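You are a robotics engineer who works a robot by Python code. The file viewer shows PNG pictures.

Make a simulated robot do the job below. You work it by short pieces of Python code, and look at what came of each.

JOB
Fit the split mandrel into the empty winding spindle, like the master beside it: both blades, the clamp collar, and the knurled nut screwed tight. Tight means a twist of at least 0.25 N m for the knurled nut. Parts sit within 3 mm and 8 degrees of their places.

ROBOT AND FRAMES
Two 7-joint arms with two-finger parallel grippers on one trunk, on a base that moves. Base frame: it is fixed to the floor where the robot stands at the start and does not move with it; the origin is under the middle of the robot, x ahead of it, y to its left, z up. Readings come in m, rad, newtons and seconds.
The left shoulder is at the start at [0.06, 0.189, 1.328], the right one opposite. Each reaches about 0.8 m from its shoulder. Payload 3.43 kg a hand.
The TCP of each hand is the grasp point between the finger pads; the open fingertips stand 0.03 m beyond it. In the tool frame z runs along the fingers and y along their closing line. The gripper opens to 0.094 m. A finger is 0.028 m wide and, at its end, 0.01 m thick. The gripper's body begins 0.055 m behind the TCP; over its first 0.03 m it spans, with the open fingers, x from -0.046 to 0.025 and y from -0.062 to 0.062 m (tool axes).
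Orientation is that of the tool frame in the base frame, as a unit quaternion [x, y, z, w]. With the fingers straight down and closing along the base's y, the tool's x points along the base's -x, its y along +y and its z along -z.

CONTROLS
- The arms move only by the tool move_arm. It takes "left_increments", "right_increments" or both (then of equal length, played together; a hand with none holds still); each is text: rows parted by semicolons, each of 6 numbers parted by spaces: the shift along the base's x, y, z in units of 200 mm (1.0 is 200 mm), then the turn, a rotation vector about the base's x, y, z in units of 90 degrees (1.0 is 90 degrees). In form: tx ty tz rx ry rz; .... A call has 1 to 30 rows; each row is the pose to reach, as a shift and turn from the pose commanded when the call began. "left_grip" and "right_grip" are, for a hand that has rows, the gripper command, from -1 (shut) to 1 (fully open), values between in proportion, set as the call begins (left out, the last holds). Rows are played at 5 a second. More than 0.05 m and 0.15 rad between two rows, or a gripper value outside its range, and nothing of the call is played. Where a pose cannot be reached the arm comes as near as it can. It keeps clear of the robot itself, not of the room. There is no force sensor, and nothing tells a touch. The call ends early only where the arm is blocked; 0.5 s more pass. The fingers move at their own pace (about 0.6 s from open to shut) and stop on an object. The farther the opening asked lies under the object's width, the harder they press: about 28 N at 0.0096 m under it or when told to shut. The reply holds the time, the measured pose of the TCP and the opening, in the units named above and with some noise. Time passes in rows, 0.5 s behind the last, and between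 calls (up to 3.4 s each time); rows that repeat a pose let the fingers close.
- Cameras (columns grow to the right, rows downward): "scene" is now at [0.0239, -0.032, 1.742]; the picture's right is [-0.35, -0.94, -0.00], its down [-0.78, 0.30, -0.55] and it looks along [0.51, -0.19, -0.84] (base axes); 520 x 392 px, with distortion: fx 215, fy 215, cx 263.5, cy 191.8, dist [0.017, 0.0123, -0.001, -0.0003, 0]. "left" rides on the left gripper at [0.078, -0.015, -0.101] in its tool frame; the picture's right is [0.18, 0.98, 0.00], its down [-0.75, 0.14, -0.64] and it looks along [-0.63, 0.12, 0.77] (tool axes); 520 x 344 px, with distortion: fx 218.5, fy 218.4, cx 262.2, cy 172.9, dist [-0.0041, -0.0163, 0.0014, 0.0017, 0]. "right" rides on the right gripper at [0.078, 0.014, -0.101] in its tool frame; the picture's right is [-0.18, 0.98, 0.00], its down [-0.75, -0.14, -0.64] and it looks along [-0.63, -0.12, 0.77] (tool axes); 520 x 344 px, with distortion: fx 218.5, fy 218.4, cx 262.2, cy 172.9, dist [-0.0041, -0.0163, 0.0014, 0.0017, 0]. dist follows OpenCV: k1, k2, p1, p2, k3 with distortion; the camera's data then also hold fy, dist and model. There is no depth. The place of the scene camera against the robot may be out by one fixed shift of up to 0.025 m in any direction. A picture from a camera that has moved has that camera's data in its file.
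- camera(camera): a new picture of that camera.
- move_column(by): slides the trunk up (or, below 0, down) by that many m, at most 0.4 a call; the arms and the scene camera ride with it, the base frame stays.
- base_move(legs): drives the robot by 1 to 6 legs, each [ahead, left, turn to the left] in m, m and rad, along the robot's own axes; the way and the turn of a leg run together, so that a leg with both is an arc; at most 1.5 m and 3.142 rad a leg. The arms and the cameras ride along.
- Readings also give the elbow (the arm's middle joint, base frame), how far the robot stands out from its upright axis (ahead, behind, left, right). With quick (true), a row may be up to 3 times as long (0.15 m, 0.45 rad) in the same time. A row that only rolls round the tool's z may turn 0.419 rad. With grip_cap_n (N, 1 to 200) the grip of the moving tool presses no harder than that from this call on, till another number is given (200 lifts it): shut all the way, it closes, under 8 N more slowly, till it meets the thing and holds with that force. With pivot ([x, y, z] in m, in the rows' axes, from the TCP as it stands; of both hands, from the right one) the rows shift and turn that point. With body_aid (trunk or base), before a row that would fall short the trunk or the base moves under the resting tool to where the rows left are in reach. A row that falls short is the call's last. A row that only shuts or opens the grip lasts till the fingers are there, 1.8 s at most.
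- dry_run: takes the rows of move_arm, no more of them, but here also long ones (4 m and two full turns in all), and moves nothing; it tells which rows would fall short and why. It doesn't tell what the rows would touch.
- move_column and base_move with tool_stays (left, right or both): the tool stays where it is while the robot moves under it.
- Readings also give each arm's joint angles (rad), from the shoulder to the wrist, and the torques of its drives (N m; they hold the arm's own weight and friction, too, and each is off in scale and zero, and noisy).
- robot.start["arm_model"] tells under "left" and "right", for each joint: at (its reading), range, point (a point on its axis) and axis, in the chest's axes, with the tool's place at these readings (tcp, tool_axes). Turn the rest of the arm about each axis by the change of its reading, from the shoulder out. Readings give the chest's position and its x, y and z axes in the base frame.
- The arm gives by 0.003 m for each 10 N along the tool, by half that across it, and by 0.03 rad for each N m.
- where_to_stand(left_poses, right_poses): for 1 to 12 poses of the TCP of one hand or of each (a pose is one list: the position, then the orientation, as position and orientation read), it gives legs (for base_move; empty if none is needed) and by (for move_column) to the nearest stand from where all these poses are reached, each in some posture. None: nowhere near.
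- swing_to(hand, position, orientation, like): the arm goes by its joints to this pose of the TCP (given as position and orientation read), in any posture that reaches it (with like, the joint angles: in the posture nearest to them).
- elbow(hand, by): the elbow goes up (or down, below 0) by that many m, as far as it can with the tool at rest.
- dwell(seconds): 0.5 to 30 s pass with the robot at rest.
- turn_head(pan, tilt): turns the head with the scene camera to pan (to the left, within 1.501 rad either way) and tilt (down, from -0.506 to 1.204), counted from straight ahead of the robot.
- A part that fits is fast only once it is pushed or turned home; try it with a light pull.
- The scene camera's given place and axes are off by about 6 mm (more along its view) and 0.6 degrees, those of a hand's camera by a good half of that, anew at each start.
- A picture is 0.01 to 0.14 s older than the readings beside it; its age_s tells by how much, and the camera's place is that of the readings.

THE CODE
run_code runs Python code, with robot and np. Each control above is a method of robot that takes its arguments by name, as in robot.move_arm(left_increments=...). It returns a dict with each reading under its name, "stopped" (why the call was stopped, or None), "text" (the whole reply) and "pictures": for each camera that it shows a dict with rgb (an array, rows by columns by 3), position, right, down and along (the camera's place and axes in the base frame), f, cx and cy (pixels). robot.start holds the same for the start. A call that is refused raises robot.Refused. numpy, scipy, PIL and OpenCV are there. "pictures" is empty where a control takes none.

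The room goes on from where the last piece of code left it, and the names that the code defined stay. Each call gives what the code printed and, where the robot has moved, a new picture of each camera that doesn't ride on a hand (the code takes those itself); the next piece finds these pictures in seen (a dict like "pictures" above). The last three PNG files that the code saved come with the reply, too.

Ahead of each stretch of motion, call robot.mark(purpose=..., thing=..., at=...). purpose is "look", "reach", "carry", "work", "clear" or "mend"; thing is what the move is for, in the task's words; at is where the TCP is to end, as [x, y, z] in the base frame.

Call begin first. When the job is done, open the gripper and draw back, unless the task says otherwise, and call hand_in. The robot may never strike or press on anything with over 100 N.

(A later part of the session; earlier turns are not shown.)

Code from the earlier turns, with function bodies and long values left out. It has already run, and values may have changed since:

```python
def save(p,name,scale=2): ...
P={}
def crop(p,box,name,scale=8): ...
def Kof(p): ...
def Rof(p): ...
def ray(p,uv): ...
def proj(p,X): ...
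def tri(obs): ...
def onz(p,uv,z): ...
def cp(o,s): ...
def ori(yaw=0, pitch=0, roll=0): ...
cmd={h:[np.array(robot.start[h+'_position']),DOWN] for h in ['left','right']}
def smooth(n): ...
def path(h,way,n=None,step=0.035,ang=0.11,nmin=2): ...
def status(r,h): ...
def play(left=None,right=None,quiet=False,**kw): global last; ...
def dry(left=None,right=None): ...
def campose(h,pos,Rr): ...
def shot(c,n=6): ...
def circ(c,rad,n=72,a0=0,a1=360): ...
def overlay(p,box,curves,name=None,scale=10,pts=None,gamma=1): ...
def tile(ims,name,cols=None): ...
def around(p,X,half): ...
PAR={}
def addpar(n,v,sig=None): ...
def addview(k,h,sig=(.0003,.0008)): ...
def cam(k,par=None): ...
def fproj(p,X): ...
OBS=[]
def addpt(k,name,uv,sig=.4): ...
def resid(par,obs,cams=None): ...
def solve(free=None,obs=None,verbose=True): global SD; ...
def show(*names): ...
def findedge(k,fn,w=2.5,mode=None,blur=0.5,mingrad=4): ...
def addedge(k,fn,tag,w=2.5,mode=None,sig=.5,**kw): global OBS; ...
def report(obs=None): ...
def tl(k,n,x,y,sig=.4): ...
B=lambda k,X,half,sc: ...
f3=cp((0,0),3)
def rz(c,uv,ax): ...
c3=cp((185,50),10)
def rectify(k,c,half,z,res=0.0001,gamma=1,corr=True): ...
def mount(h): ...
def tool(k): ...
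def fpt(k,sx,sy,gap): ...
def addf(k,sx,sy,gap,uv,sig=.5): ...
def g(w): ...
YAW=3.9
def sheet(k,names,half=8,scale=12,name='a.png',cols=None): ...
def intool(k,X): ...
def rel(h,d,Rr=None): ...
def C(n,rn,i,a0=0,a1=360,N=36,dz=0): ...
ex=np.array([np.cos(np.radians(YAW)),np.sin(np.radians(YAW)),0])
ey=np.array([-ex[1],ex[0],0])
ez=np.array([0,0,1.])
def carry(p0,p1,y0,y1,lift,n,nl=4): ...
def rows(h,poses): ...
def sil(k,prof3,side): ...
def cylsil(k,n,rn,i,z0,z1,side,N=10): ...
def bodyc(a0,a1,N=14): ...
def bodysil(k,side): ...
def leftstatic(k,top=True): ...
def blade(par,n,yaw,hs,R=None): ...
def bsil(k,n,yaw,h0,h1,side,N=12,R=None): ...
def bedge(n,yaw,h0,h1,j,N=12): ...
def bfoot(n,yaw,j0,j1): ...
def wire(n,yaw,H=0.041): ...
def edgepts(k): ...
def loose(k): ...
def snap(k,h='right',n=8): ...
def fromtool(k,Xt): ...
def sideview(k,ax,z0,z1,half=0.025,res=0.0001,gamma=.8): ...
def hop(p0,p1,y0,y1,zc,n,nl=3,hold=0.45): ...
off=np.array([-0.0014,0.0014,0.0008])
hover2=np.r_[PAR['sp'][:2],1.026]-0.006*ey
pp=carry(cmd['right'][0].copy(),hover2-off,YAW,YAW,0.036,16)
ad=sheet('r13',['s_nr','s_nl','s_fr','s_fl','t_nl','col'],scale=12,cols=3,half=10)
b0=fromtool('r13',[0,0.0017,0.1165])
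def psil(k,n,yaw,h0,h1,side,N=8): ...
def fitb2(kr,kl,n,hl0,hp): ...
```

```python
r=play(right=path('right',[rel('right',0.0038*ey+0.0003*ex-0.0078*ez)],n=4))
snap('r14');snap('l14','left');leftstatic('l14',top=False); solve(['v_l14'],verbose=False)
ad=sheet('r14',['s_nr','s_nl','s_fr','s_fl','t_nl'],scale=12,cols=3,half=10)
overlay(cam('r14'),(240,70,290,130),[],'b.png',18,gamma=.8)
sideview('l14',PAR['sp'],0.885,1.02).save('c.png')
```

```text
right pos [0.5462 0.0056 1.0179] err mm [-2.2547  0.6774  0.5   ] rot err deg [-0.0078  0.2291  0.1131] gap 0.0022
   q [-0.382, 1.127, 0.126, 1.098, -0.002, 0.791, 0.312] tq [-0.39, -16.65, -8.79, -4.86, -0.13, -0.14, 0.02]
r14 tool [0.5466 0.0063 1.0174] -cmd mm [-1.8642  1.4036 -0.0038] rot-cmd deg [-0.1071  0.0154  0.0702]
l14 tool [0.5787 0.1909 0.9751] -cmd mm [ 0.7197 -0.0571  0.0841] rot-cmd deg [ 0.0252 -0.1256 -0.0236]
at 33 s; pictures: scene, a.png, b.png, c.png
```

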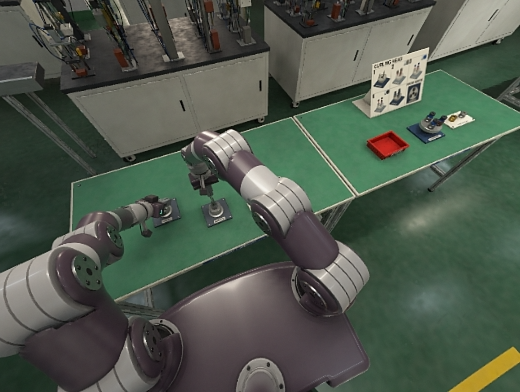

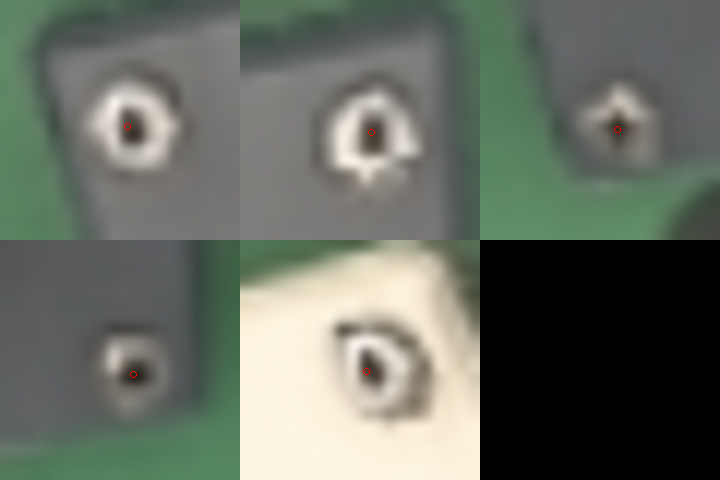

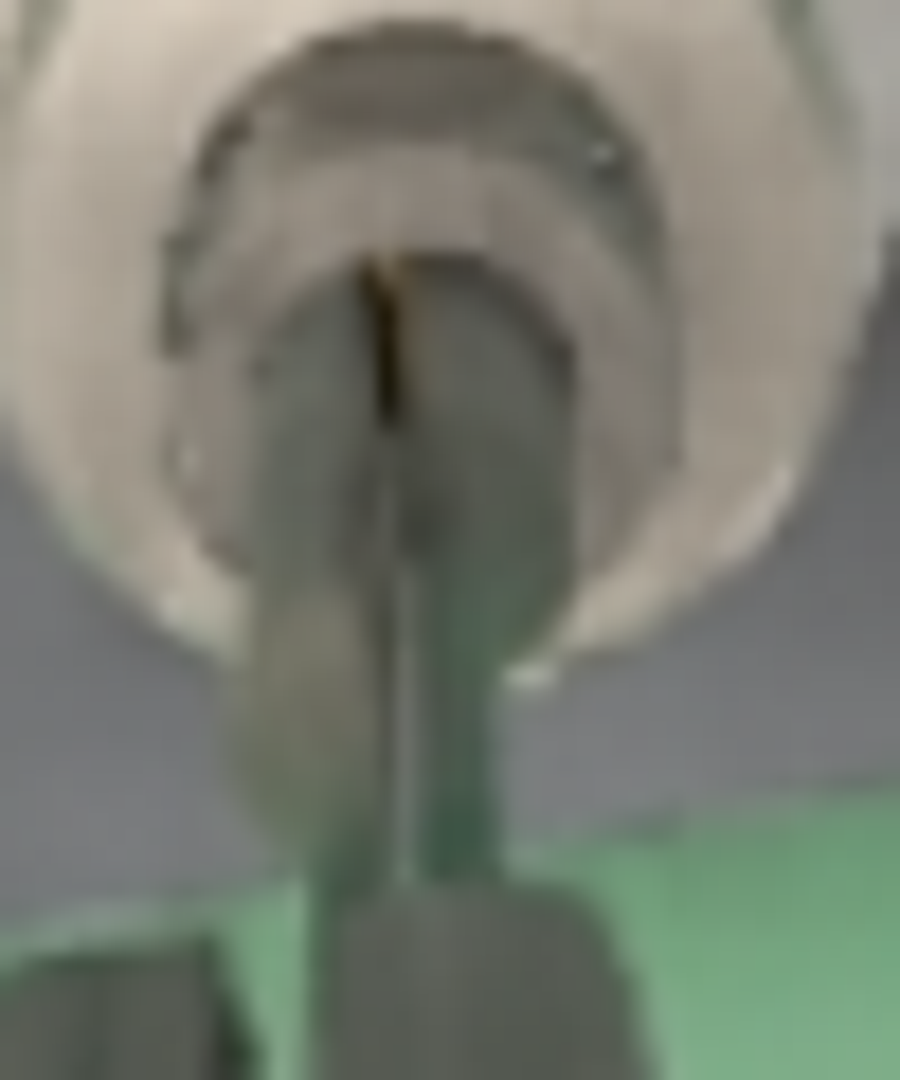

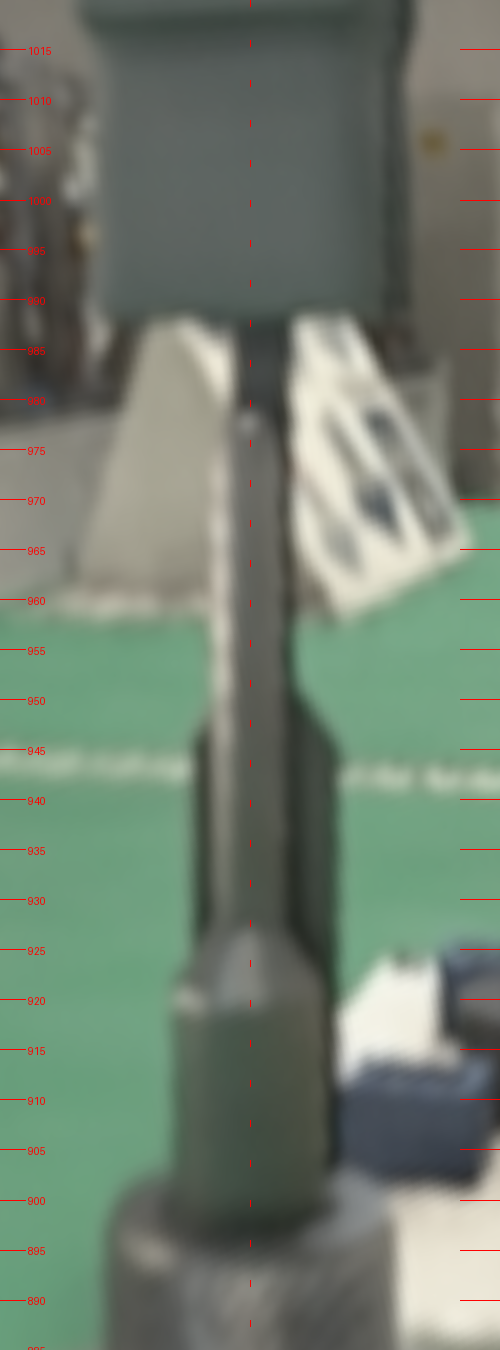

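```python
ad('s_nr',133,125);ad('s_nl',373,133);ad('s_fr',618,130);ad('s_fl',134,373);ad('t_nl',372,371)
solve(['v_r14'],[o for o in OBS if o['k']=='r14'],verbose=False)
addedge('r14',C('sp','sp_r',1,130,200,10),'bore',w=1.2)
b0=fromtool('r14',[0.0005,0.0014,0.1169]);d=b0-PAR['sp'];print('carried',d@ex*1000,d@ey*1000,d[2]*1000)
addpar('bl2b',np.r_[b0,0,-.005],[.003,.0005,.001,.005,.02])
for it in range(2):
    for sd in (1,-1):
        addedge('l14',bsil('l14','bl2b',YAW,0.027 if sd==1 else 0.008,0.040,sd),'bl%d'%sd,w=1.8,mingrad=3)
    solve(['bl2b','v_r14','v_l14'],[o for o in OBS if o['k'] in('r14','l14')],verbose=False)
show('bl2b','v_r14','v_r13','v_l14','v_l13');d=PAR['bl2b'][:3]-PAR['sp'];print('foot along,across,up',d@ex*1000,d@ey*1000,d[2]*1000,'in tool',intool('r14',PAR['bl2b'][:3])*1000)
overlay(cam('l14'),(40,40,120,190),wire('bl2b',YAW),'b.png',8,gamma=.8,pts=edgepts('l14'))
overlay(cam('r14'),(240,70,290,130),wire('bl2b',YAW)+[C('sp','sp_r',1)(PAR),np.array([PAR['sp']-ex*.009-ez*.002,PAR['sp']+ex*.009-ez*.002])],'a.png',18,gamma=.8,pts=edgepts('r14'));
```

```text
carried -0.8142893597979223 -1.218836081945767 1.5351852684788447
bl2b [546.     7.08 900.81   0.55  -8.15] +- [0.3  0.49 1.   4.98 8.79]
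v_r14 [-0.42  0.66 -0.26  0.72  0.04  0.33] +- [0.42 0.37 0.51 1.32 1.28 1.22]
v_r13 [ 0.96  0.11 -0.04  1.03  1.43  0.08] +- [0.]
v_l14 [-0.3  -0.68 -0.06  0.89 -0.05 -0.14] +- [0.48 0.45 0.49 1.35 1.4  1.38]
v_l13 [-0.25 -0.75 -0.04  1.04  0.01 -0.29] +- [0.]
foot along,across,up -0.7024450564749735 -1.3745304755345795 1.5361246828242692 in tool [  0.6039   1.4212 117.1522]
at 33 s; pictures: b.png, a.png
```

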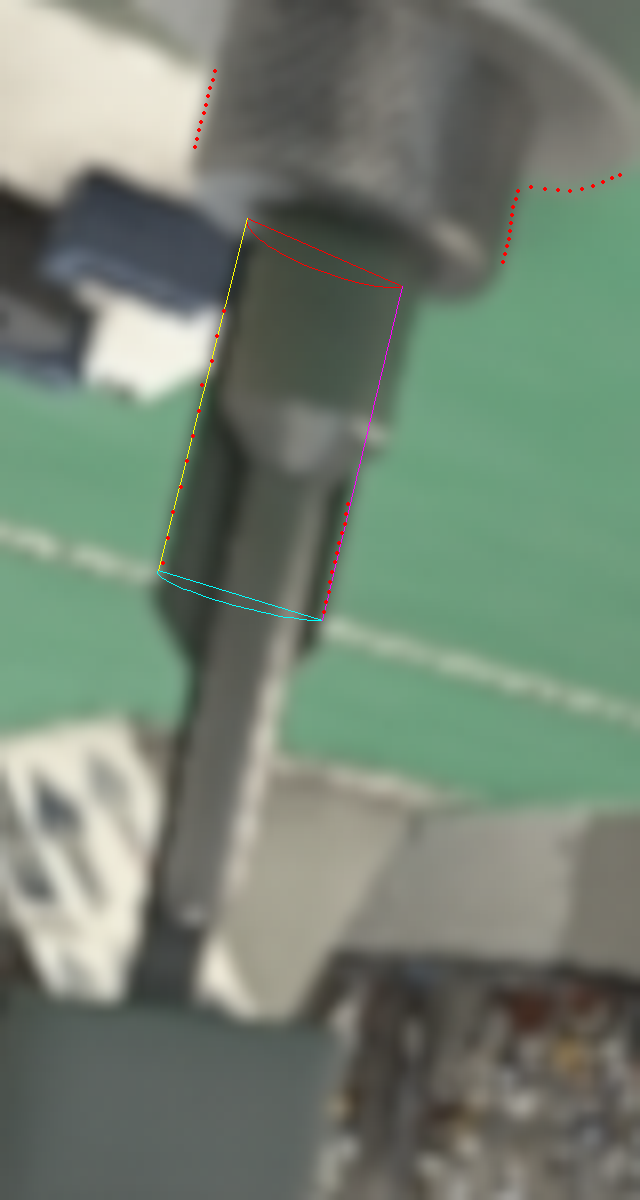

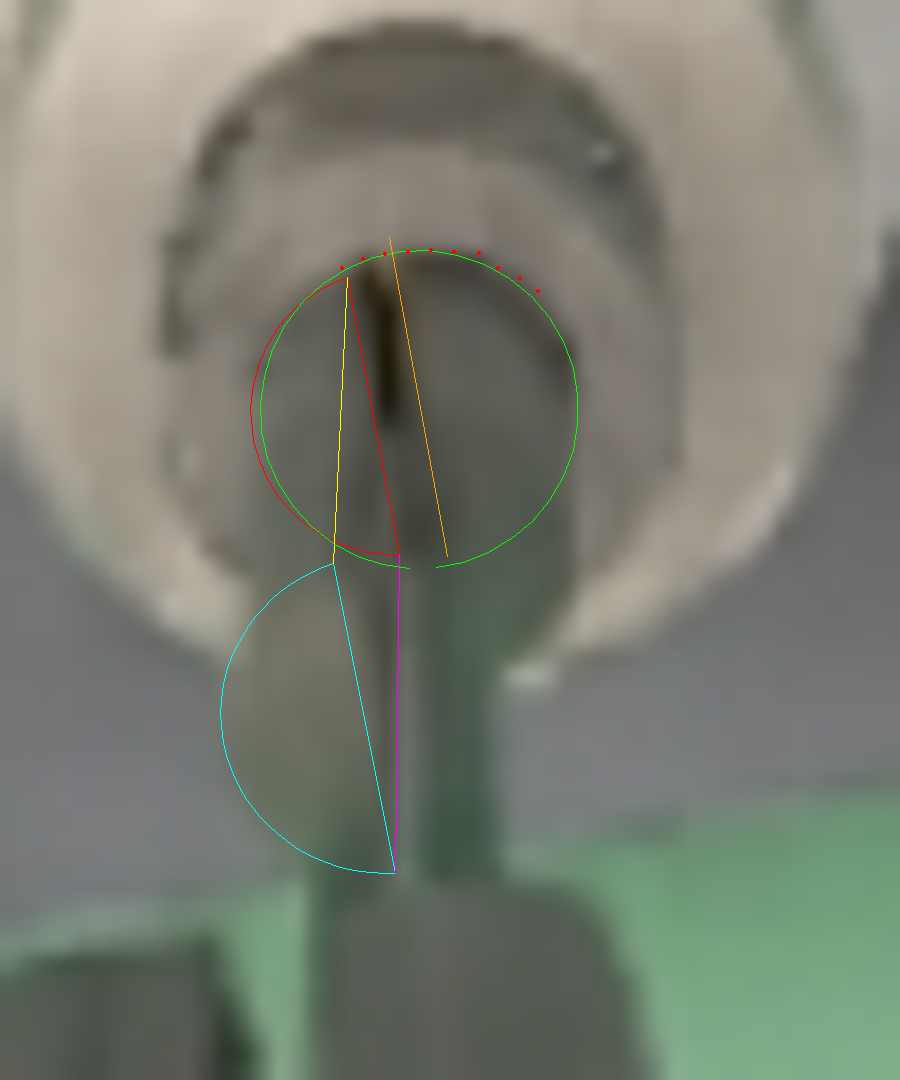

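```python
a=cmd['right'][0]+0.0012*ey+0.0008*ex; R1=cmd['right'][1]
r=play(right=[(a-z*ez,R1) for z in (0.0002,0.0012,0.003,0.0055,0.0075,0.0085)])
snap('r15');snap('l15','left');leftstatic('l15',top=False); solve(['v_l15'],[o for o in OBS if o['k']=='l15'],verbose=False)
overlay(cam('r15'),(240,70,290,130),[],'b.png',18,gamma=.8)
tile([sideview(k,PAR['sp'],0.885,1.02) for k in ('l14','l15')],'c.png')
```

```text
right pos [0.5476 0.0071 1.0109] err mm [-1.5713  0.9258  2.    ] rot err deg [-0.1185  0.1107  0.1131] gap 0.0022
   q [-0.384, 1.15, 0.124, 1.08, -0.003, 0.787, 0.316] tq [-0.75, -16.43, -8.97, -4.81, -0.15, -0.1, 0.06]
r15 tool [0.5462 0.0071 1.0088] -cmd mm [-3.0032  0.9134 -0.0896] rot-cmd deg [-0.2463  0.0219  0.0018]
l15 tool [0.5787 0.1909 0.9751] -cmd mm [ 0.7219 -0.0511  0.077 ] rot-cmd deg [ 0.029 -0.124 -0.021]
at 35 s; pictures: scene, b.png, c.png
```

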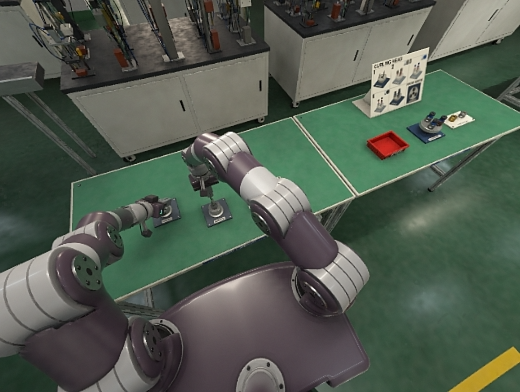

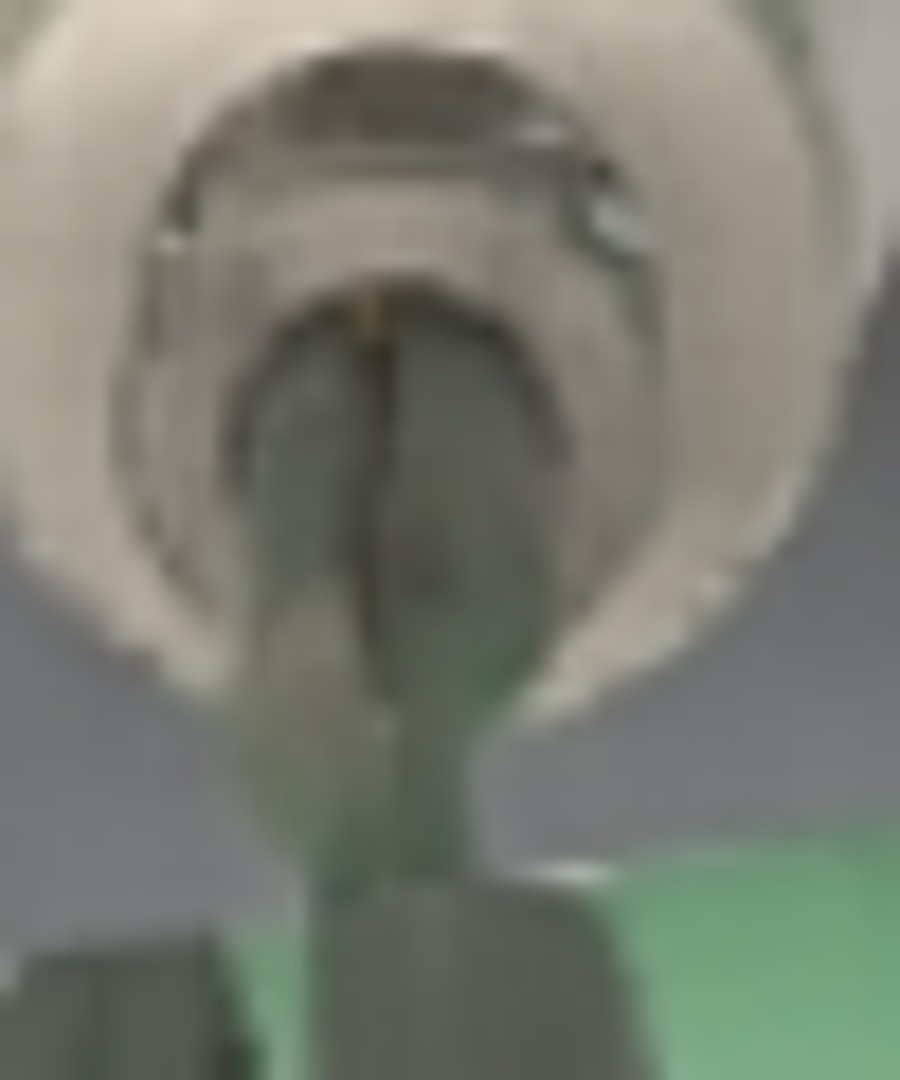

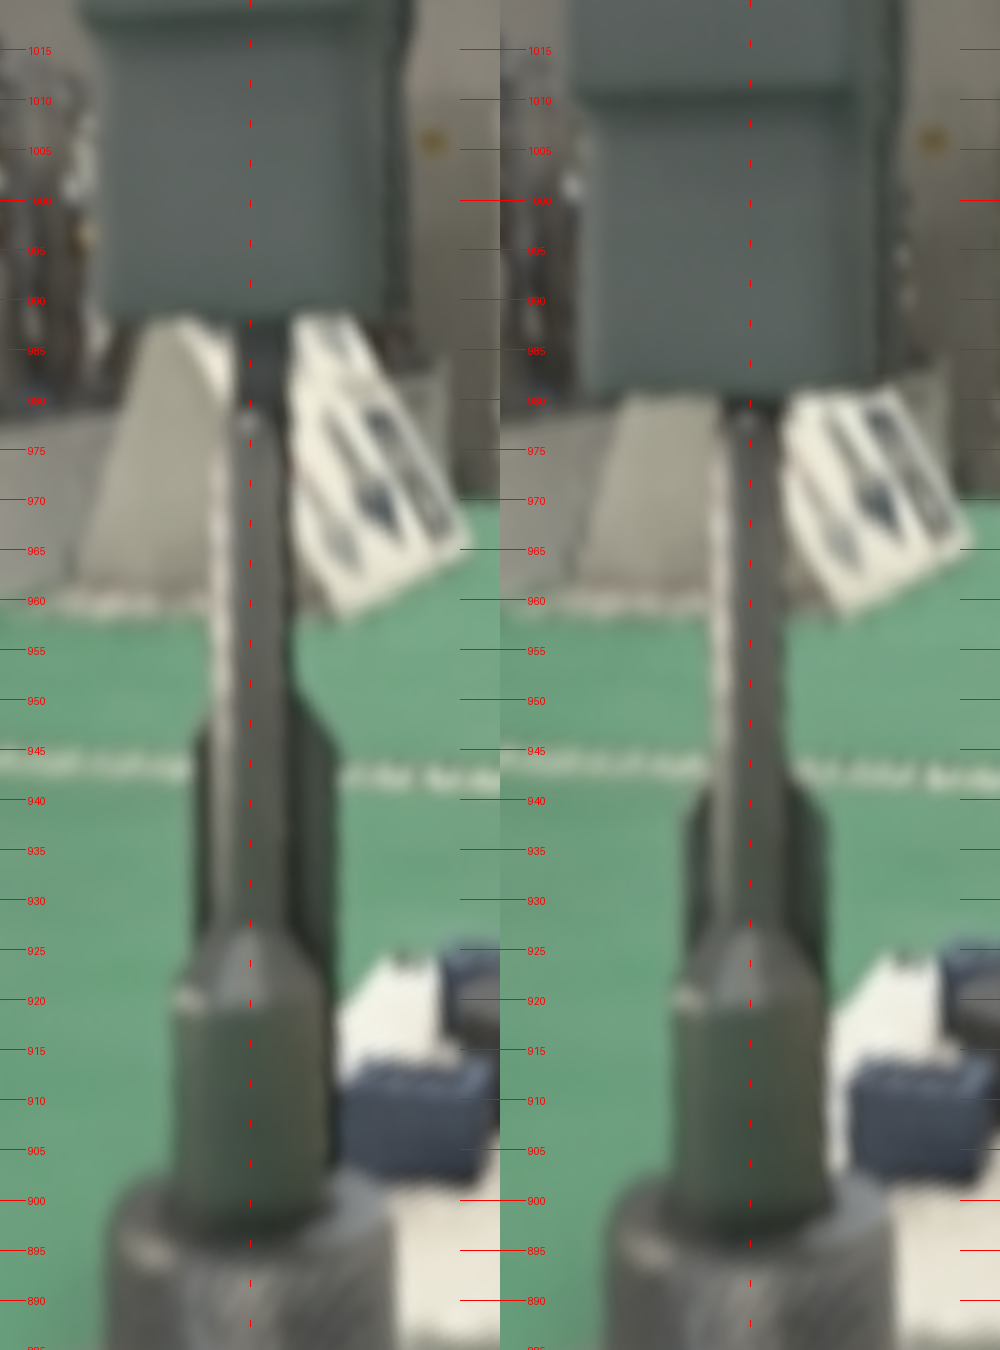

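```python
r=play(right=[rel('right',[0,0,0])],right_grip=g(0.008))
snap('r16');snap('l16','left');leftstatic('l16',top=False); solve(['v_l16'],[o for o in OBS if o['k']=='l16'],verbose=False)
overlay(cam('r16'),(240,70,290,160),[],'b.png',12,gamma=.8)
tile([sideview(k,PAR['sp'],0.885,1.02) for k in ('l15','l16')],'c.png')
```

```text
right pos [0.5476 0.0068 1.011 ] err mm [-1.5713  0.6258  2.1   ] rot err deg [-0.1224  0.2252  0.1131] gap 0.0081
   q [-0.384, 1.15, 0.124, 1.08, -0.003, 0.787, 0.316] tq [-0.41, -16.68, -8.92, -4.53, -0.07, -0.12, 0.03]
r16 tool [0.5462 0.0067 1.0089] -cmd mm [-2.9672  0.5405 -0.0325] rot-cmd deg [-0.2987  0.0596  0.0161]
l16 tool [0.5788 0.1909 0.9751] -cmd mm [ 0.817  -0.0598  0.075 ] rot-cmd deg [ 0.0231 -0.1198 -0.0246]
at 36 s; pictures: scene, b.png, c.png
```

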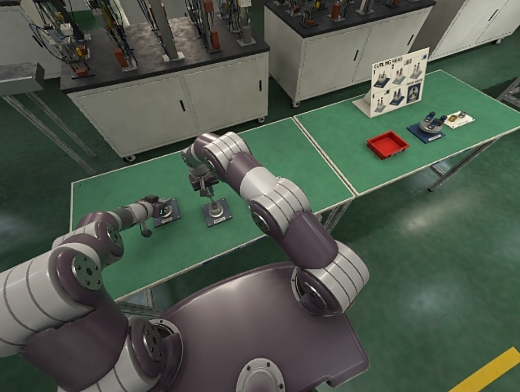

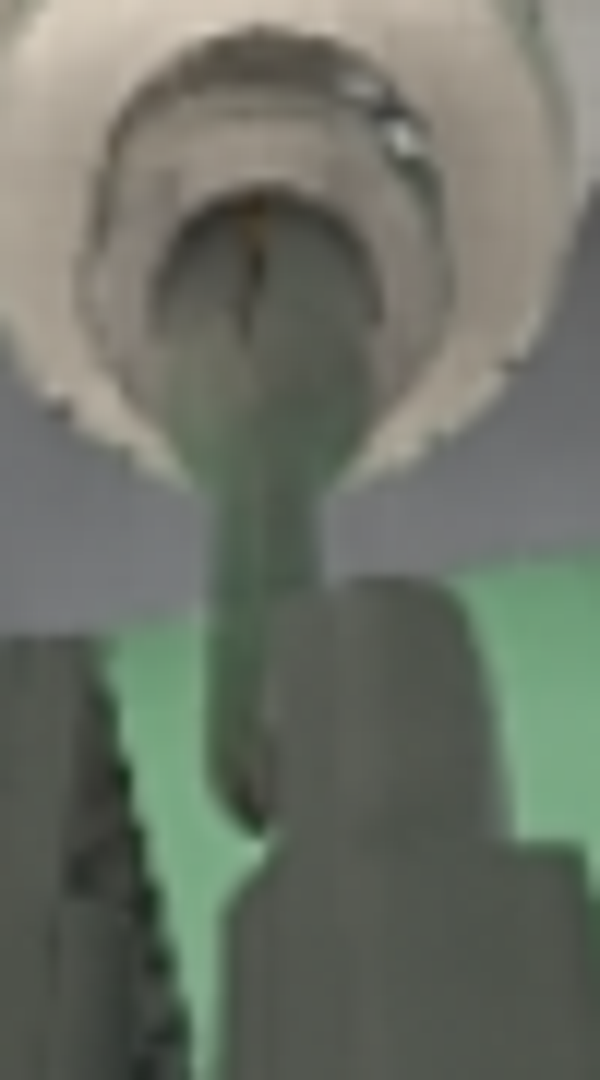

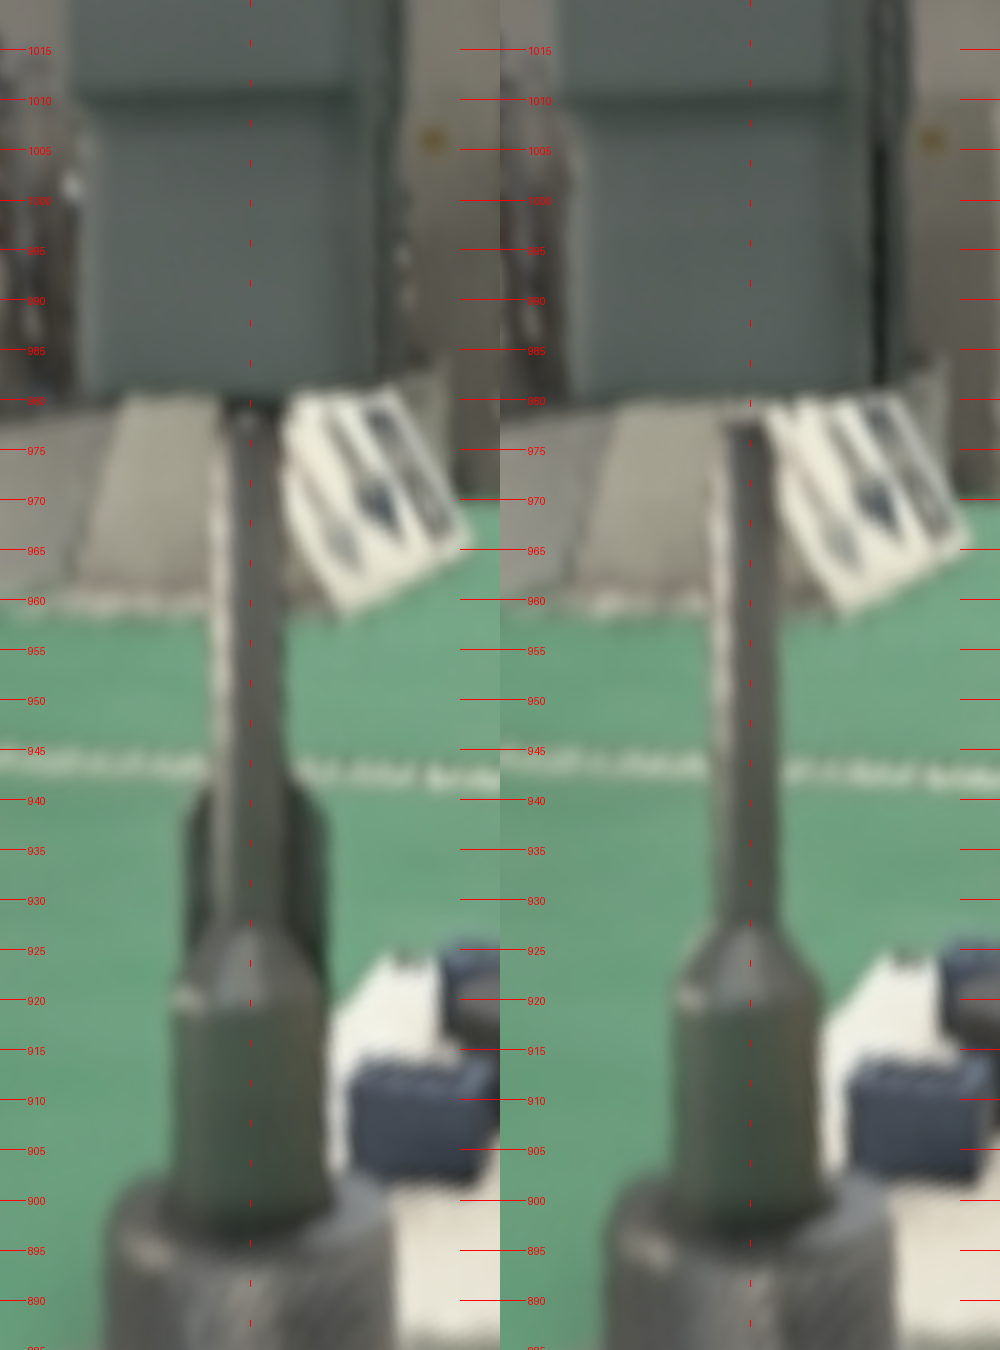

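```python
off=np.array([-0.0005,0.0011,0.0009])
tg=np.r_[PAR['col'][:2],0.893]
robot.mark(purpose='reach',thing='clamp collar',at=[float(tg[0]),float(tg[1]),0.869])
p0=cmd['right'][0].copy(); p1=tg-off
pp=[(p0+0.006*ez,ori(YAW))]
n=12
for i in range(1,n+1):
    t=i/n; s=t*t*(3-2*t); s2=min(1,t*1.15); s2=s2*s2*(3-2*s2); p=p0+(p1-p0)*s2
    u=np.clip((t-0.25)/0.75,0,1);u=u*u*(3-2*u); zc=p0[2]+0.012; p[2]=zc+(p1[2]-zc)*u; pp.append((p,ori(YAW)))
r=play(right=pp+[pp[-1]],right_grip=g(0.036))
snap('r17'); save(P['r17'],'b.png',3)
c=cam('r17');overlay(c,around(c,PAR['col'],40),[C('col','col_r',0)(PAR),C('col','col_r',1)(PAR),C('col','col_r',2,dz=-.014)(PAR)],'a.png',10);
```

```text
right pos [ 0.5355 -0.1847  0.8932] err mm [-0.9669  1.838   1.1   ] rot err deg [ 0.2252  0.1224 -0.0015] gap 0.0358
   q [-0.005, 1.285, 0.258, 1.096, 0.009, 0.501, -0.072] tq [-0.63, -15.54, -7.82, -3.86, -0.11, -0.06, 0.05]
r17 tool [ 0.5343 -0.1847  0.8944] -cmd mm [-2.1499  1.7902  2.3477] rot-cmd deg [ 0.2374 -0.0619  0.0118]
at 39 s; pictures: scene, b.png, a.png
```

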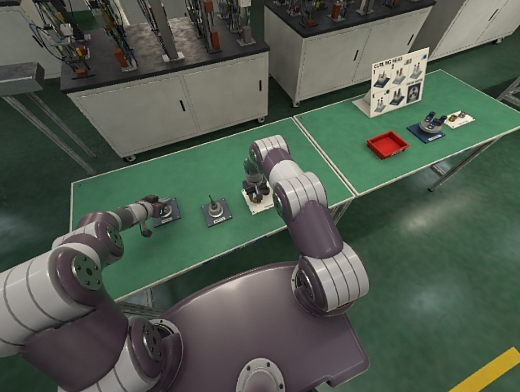

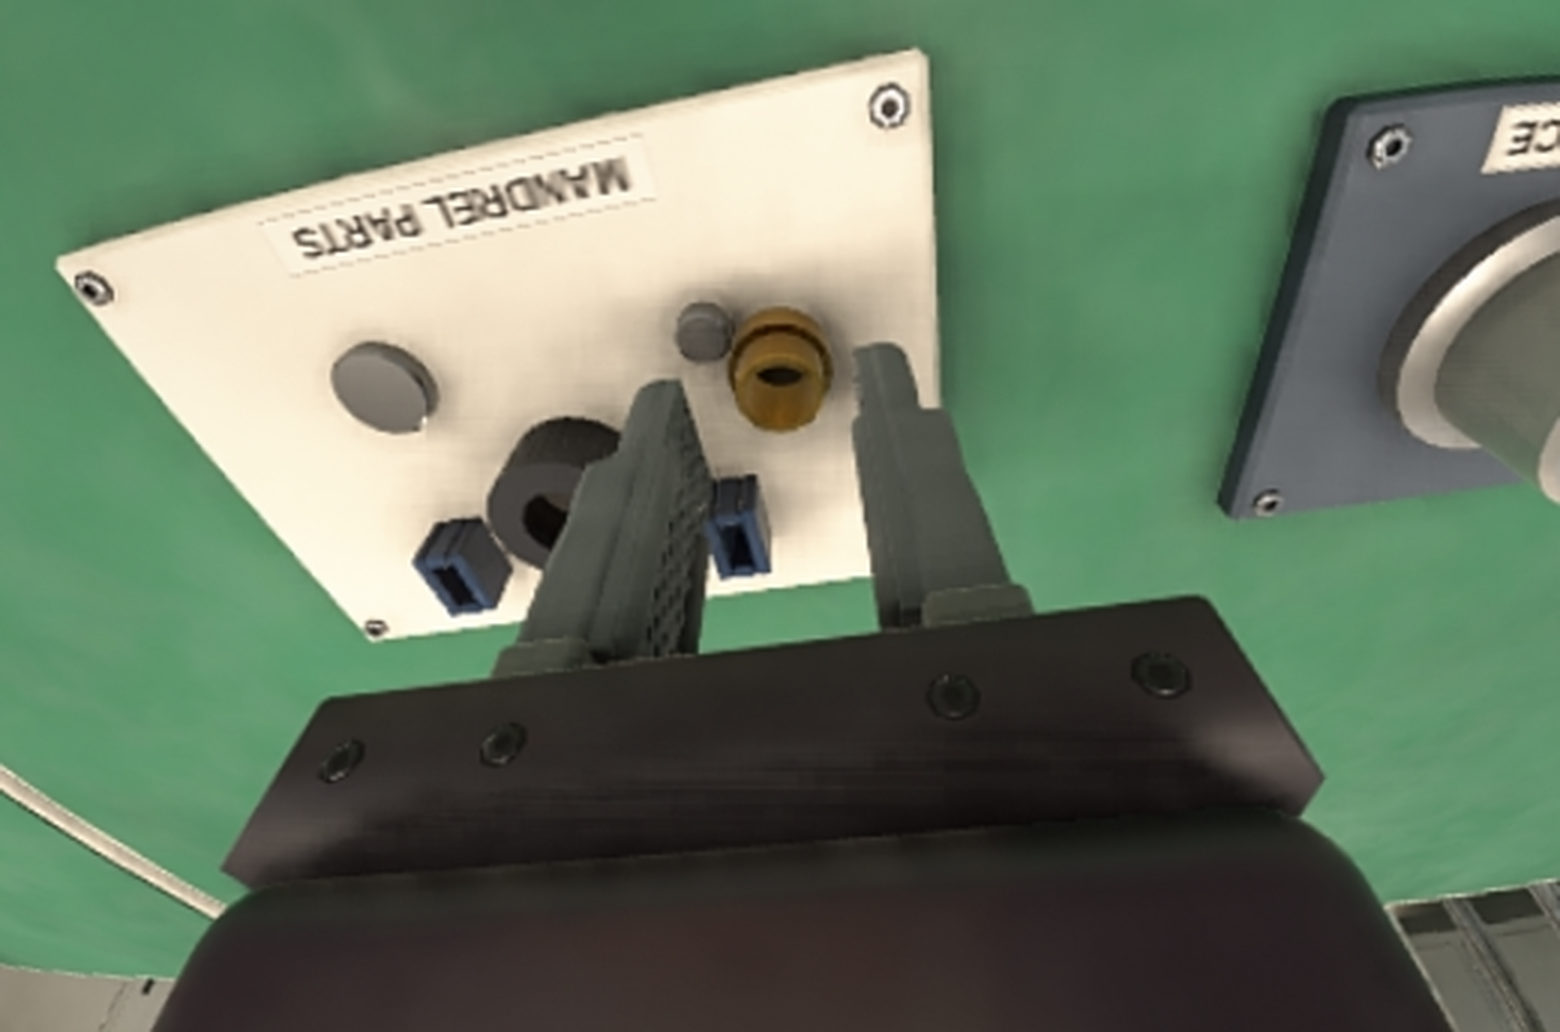

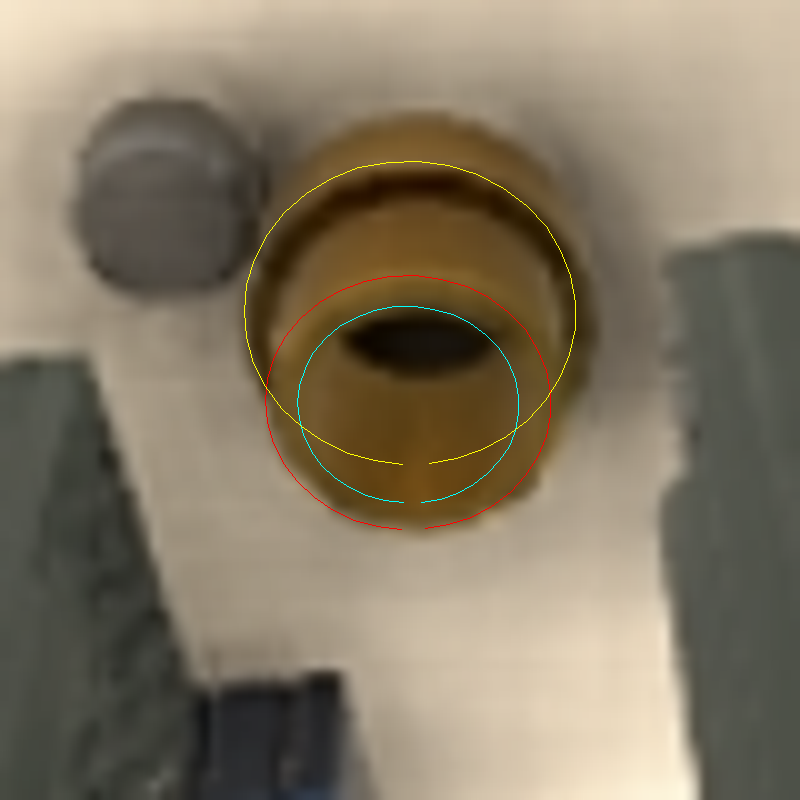

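```python
for n,xy in dict(t_nl=(890,106),t_nr=(90,289),t_fr=(375,628),s_nr=(1393,147),s_fr=(1269,502)).items(): addpt('r17',n,f3(*xy),.5)
def sub(*ks): return [o for o in OBS if o['k'] in ks]
solve(['v_r17'],sub('r17'),verbose=False)
addedge('r17',C('col','col_r',0,-60,60,16),'col_out',w=1.5)
addpar('colz',[0.836,0.828],.003)
def colc(i,zi,a0,a1,N=16): return lambda par:circ([par['col'][0],par['col'][1],par['colz'][zi]],par['col_r'][i],N,a0,a1)
addedge('r17',colc(2,1,130,230),'col_bot',w=2.5)
addedge('r17',colc(2,0,75,105,6),'col_fl1',w=1.5);addedge('r17',colc(2,0,255,275,5),'col_fl2',w=1.5)
addedge('r17',C('col','col_r',1,150,210,8),'col_in',w=1.5)
solve(['v_r17','v_r2','v_r3','v_r1b','col','col_r','colz'],sub('r17','r2','r3','r1b','l1b','r5'));show('col','col_r','colz','v_r17')
print(intool('r17',PAR['col'])*1000)
b=around(cam('r17'),PAR['col'],40)
pg,e=tri([(cam('r17'),f3(703,340)),(cam('r3'),f3(739,73)),(cam('r1b'),c3(918,188))]);print('peg',pg,e)
c=cam('r17');overlay(c,b,[C('col','col_r',0)(PAR),C('col','col_r',1)(PAR),colc(2,0,0,360,40)(PAR),colc(2,1,0,360,40)(PAR),circ(pg,0.0068)],'a.png',10,pts=edgepts('r17'));
```

```text
cost 73.35007340514734 n 577
col [ 535.92 -185.44  850.96] +- [0.12 0.09 0.48]
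col_r [10.23  8.1  13.27] +- [0.17 0.04 0.14]
colz [839.52 828.32] +- [1.43 0.69]
v_r17 [-1.01 -0.5   1.41 -0.79  1.12 -1.21] +- [0.25 0.29 0.24 1.38 1.08 1.  ]
[-1.0342 -0.0101 42.1454]
peg [ 0.5256 -0.2038  0.8367] [0.0003 0.0001 0.0002]
at 39 s; pictures: a.png
```

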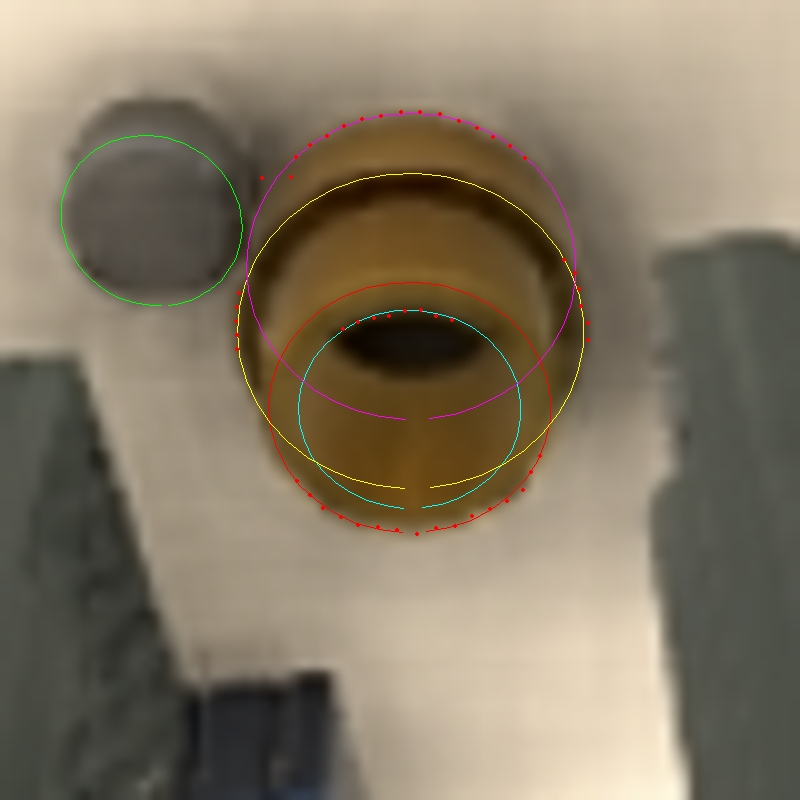

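```python
r=play(right=path('right',[rel('right',[0.0008,0,-0.0224])],n=4))
snap('r18',n=4)
r=play(right=[rel('right',[0,0,0])],right_grip=-1)
snap('r19',n=6)
tile([overlay(cam(k),(210,85,310,175),[C('col','col_r',0)(PAR),colc(2,0,0,360,40)(PAR)],None,8) for k in ['r18','r19']],'a.png')
```

```text
right pos [ 0.5376 -0.1865  0.8694] err mm [ 0.3331  0.038  -0.3   ] rot err deg [ 0.2252  0.1224 -0.0015] gap 0.0358
   q [-0.005, 1.367, 0.243, 1.026, 0.009, 0.506, -0.072] tq [-0.42, -16.33, -7.53, -3.62, -0.08, -0.13, 0.02]
r18 tool [ 0.5365 -0.1858  0.8706] -cmd mm [-0.727   0.7548  0.882 ] rot-cmd deg [ 0.2237 -0.0123  0.0765]
right pos [ 0.5373 -0.1869  0.8693] err mm [ 0.0331 -0.362  -0.4   ] rot err deg [ 0.2252  0.1224 -0.0015] gap 0.0206
   q [-0.005, 1.367, 0.243, 1.026, 0.009, 0.506, -0.073] tq [-0.13, -15.82, -7.89, -3.69, -0.08, -0.14, 0.04]
r19 tool [ 0.5362 -0.1862  0.8705] -cmd mm [-1.0433  0.332   0.7935] rot-cmd deg [0.208  0.0541 0.0799]
at 41 s; pictures: scene, a.png
```

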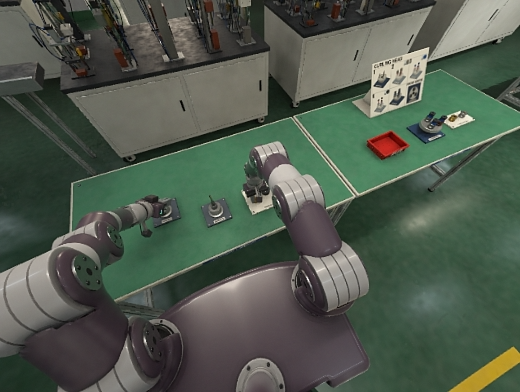

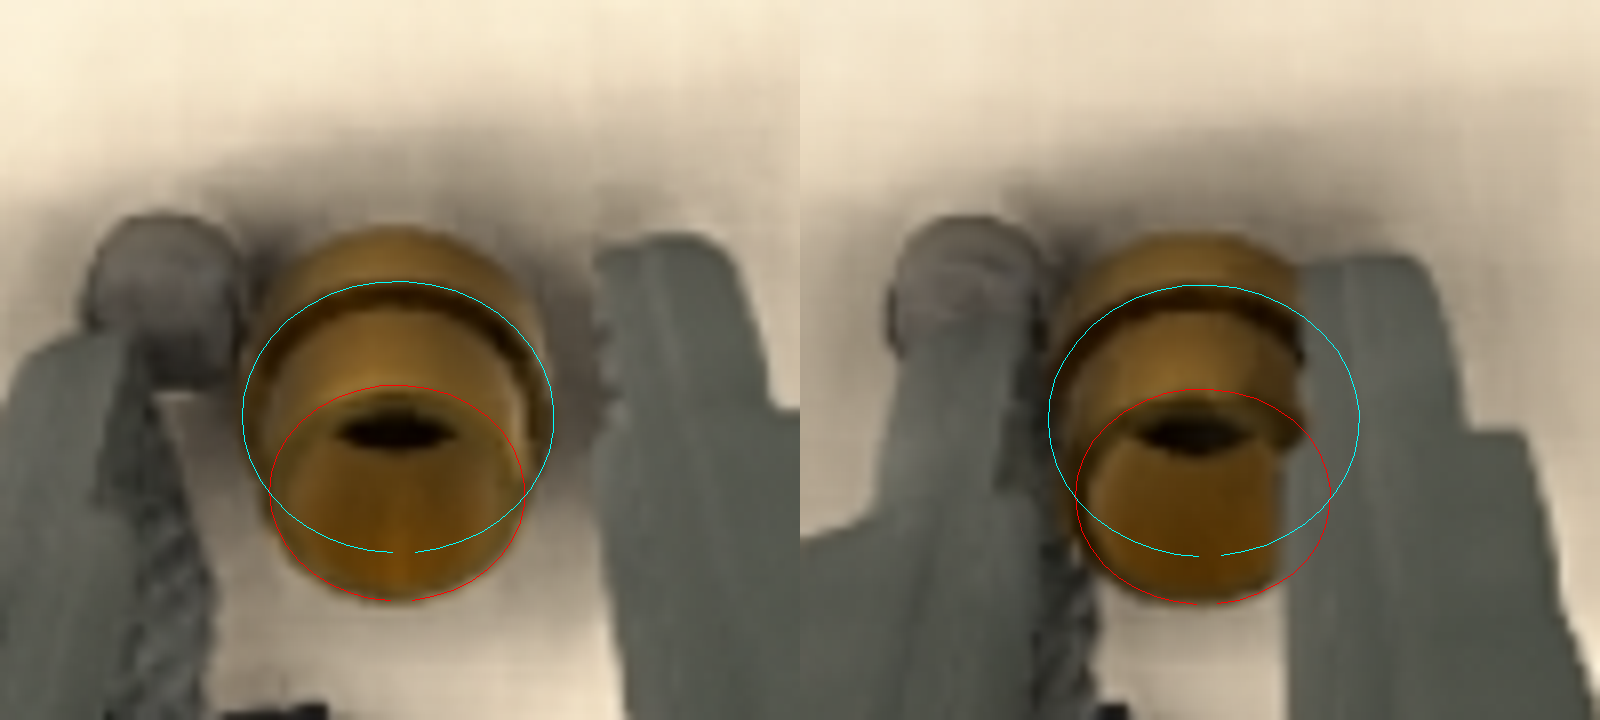

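```python
off=np.array([-0.0017,0.0013,0.0007])
hover3=np.r_[PAR['sp'][:2],1.031]
robot.mark(purpose='carry',thing='clamp collar',at=[float(PAR['sp'][0]),float(PAR['sp'][1]),0.9415])
p0=cmd['right'][0].copy();p1=hover3-off
pp=[(p0+0.006*ez,ori(YAW)),(p0+0.02*ez,ori(YAW))];pa=pp[-1][0];n=13
for i in range(1,n+1):
    t=i/n; s=t*t*(3-2*t); p=pa+(p1-pa)*s; zz=1-(1-min(1,t*1.45))**2; p[2]=pa[2]+(p1[2]-pa[2])*zz; pp.append((p,ori(YAW)))
r=play(right=pp+[pp[-1]])
snap('r20');snap('l20','left');leftstatic('l20',top=False); solve(['v_l20'],sub('l20'),verbose=False)
ad=sheet('r20',['s_nr','s_nl','s_fr','s_fl','t_nl'],scale=12,cols=3,half=10)
overlay(cam('r20'),(220,60,310,170),[],'b.png',10,gamma=.8)
sideview('l20',PAR['sp'],0.885,1.02).save('c.png')
```

```text
right pos [0.547  0.009  1.0312] err mm [-1.3058  1.8029  0.9   ] rot err deg [-0.1185  0.1107  0.2276] gap 0.0207
   q [-0.384, 1.086, 0.157, 1.086, 0.0, 0.812, 0.314] tq [-0.09, -16.67, -9.01, -4.58, 0.0, -0.17, 0.02]
r20 tool [0.5477 0.0091 1.0295] -cmd mm [-0.6076  1.8657 -0.7811] rot-cmd deg [ 0.0848 -0.0964  0.1424]
l20 tool [0.5788 0.1909 0.9751] -cmd mm [ 0.817  -0.0598  0.075 ] rot-cmd deg [ 0.0231 -0.1198 -0.0246]
at 45 s; pictures: scene, a.png, b.png, c.png
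```

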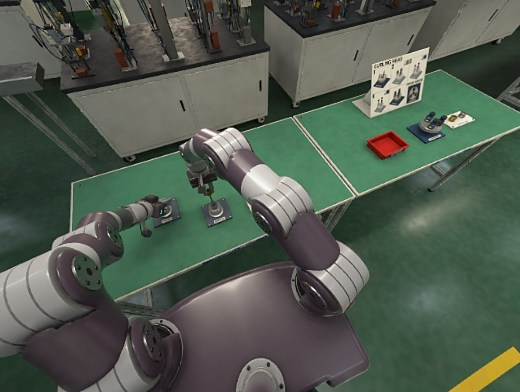

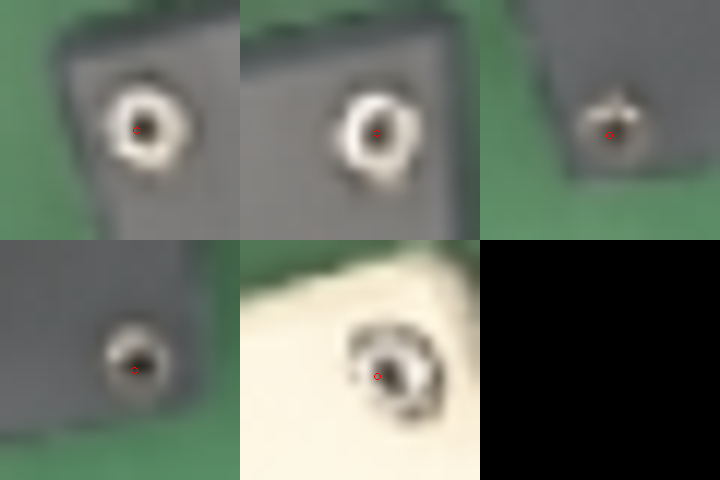

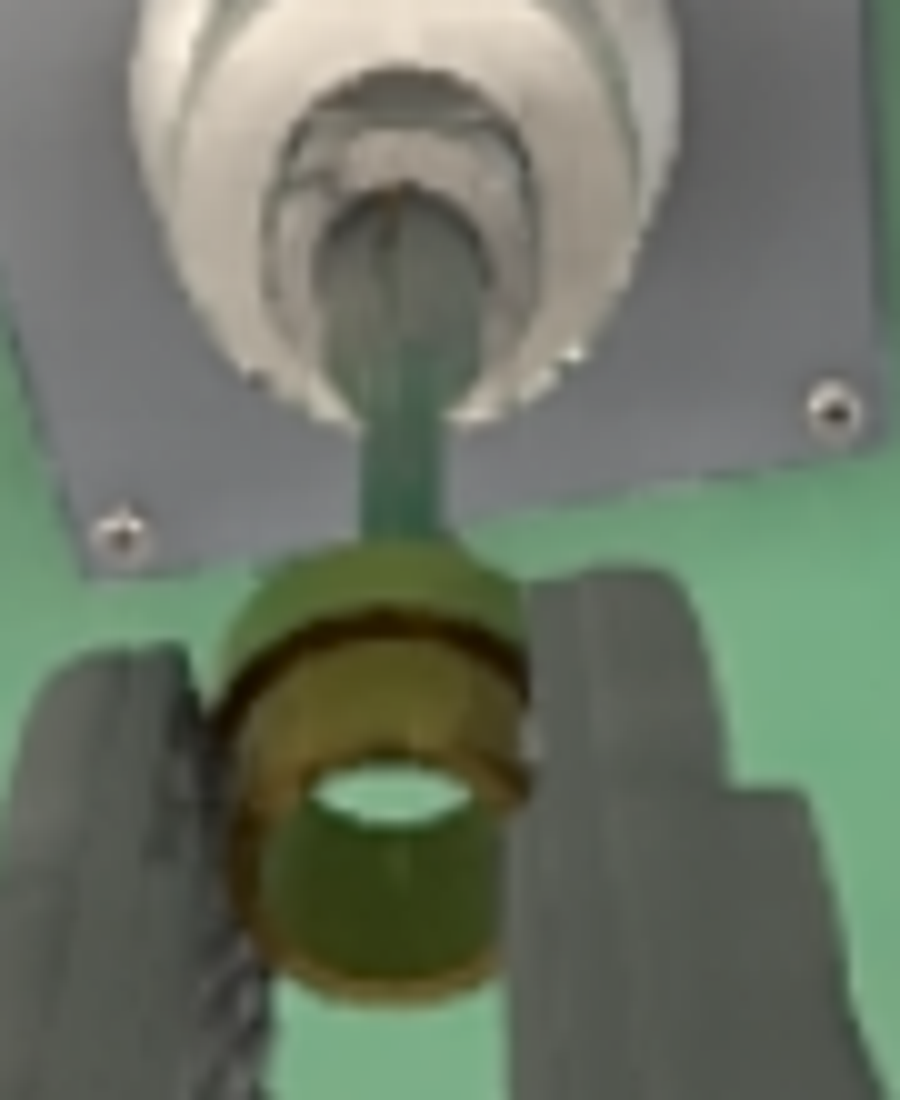

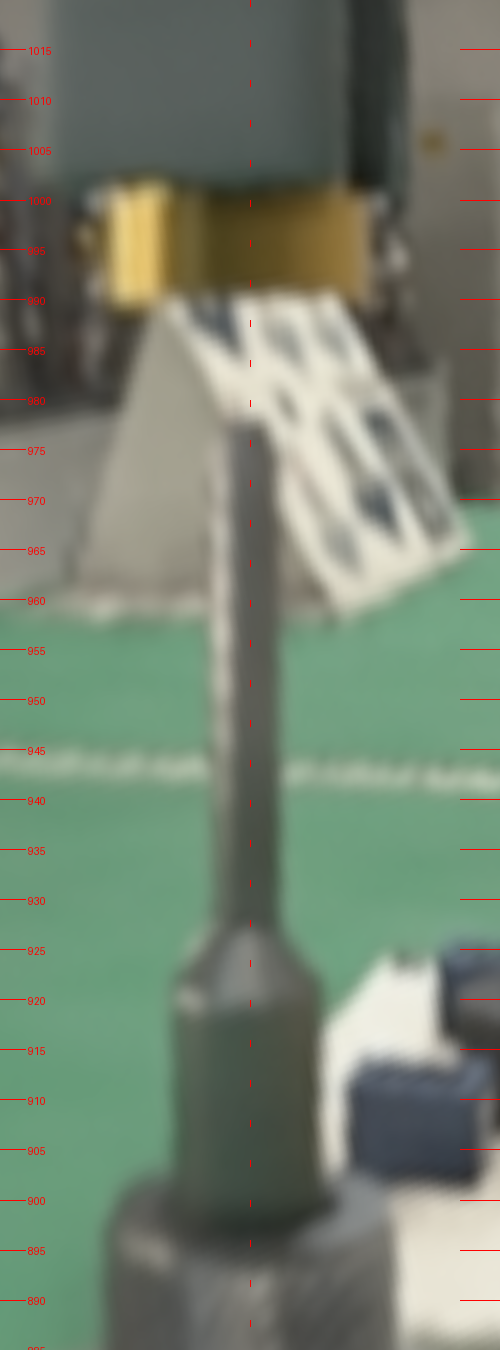

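```python
ad('s_nr',145,129);ad('s_nl',378,134);ad('s_fr',616,131);ad('s_fl',139,364);ad('t_nl',390,376)
solve(['v_r20'],sub('r20'),verbose=False)
T=fromtool('r20',[0,0,0.042]);d=T-PAR['sp'];print('tool axis at collar foot',d*1000)
dx=-0.0010;dy=-d[1]
assert abs(dy)<0.002
a=cmd['right'][0]+[dx,dy,0];R1=cmd['right'][1]
r=play(right=[(a-z*ez,R1) for z in (0.003,0.011,0.023,0.037,0.049,0.056,0.059)])
snap('r21');snap('l21','left');leftstatic('l21',top=False); solve(['v_l21'],sub('l21'),verbose=False)
ad=sheet('r21',['s_nr','s_nl','s_fr','s_fl','t_nl'],scale=12,cols=3,half=10)
overlay(cam('r21'),(220,70,310,210),[],'b.png',8,gamma=.8)
sideview('l21',PAR['sp'],0.885,1.02).save('c.png')
```

```text
tool axis at collar foot [ 1.0444  0.1236 89.2739]
right pos [0.5459 0.0081 0.9723] err mm [-1.4058  1.0265  1.    ] rot err deg [-0.1185  0.1107  0.2276] gap 0.0207
   q [-0.386, 1.227, 0.169, 0.995, 0.0, 0.749, 0.314] tq [-0.55, -17.37, -8.63, -4.38, -0.07, -0.13, 0.08]
r21 tool [0.5462 0.0083 0.9721] -cmd mm [-1.1012  1.2731  0.7522] rot-cmd deg [-0.0282 -0.1076  0.0567]
l21 tool [0.5787 0.1909 0.9751] -cmd mm [ 0.7219 -0.0511  0.077 ] rot-cmd deg [ 0.029 -0.124 -0.021]
at 47 s; pictures: scene, a.png, b.png, c.png
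```

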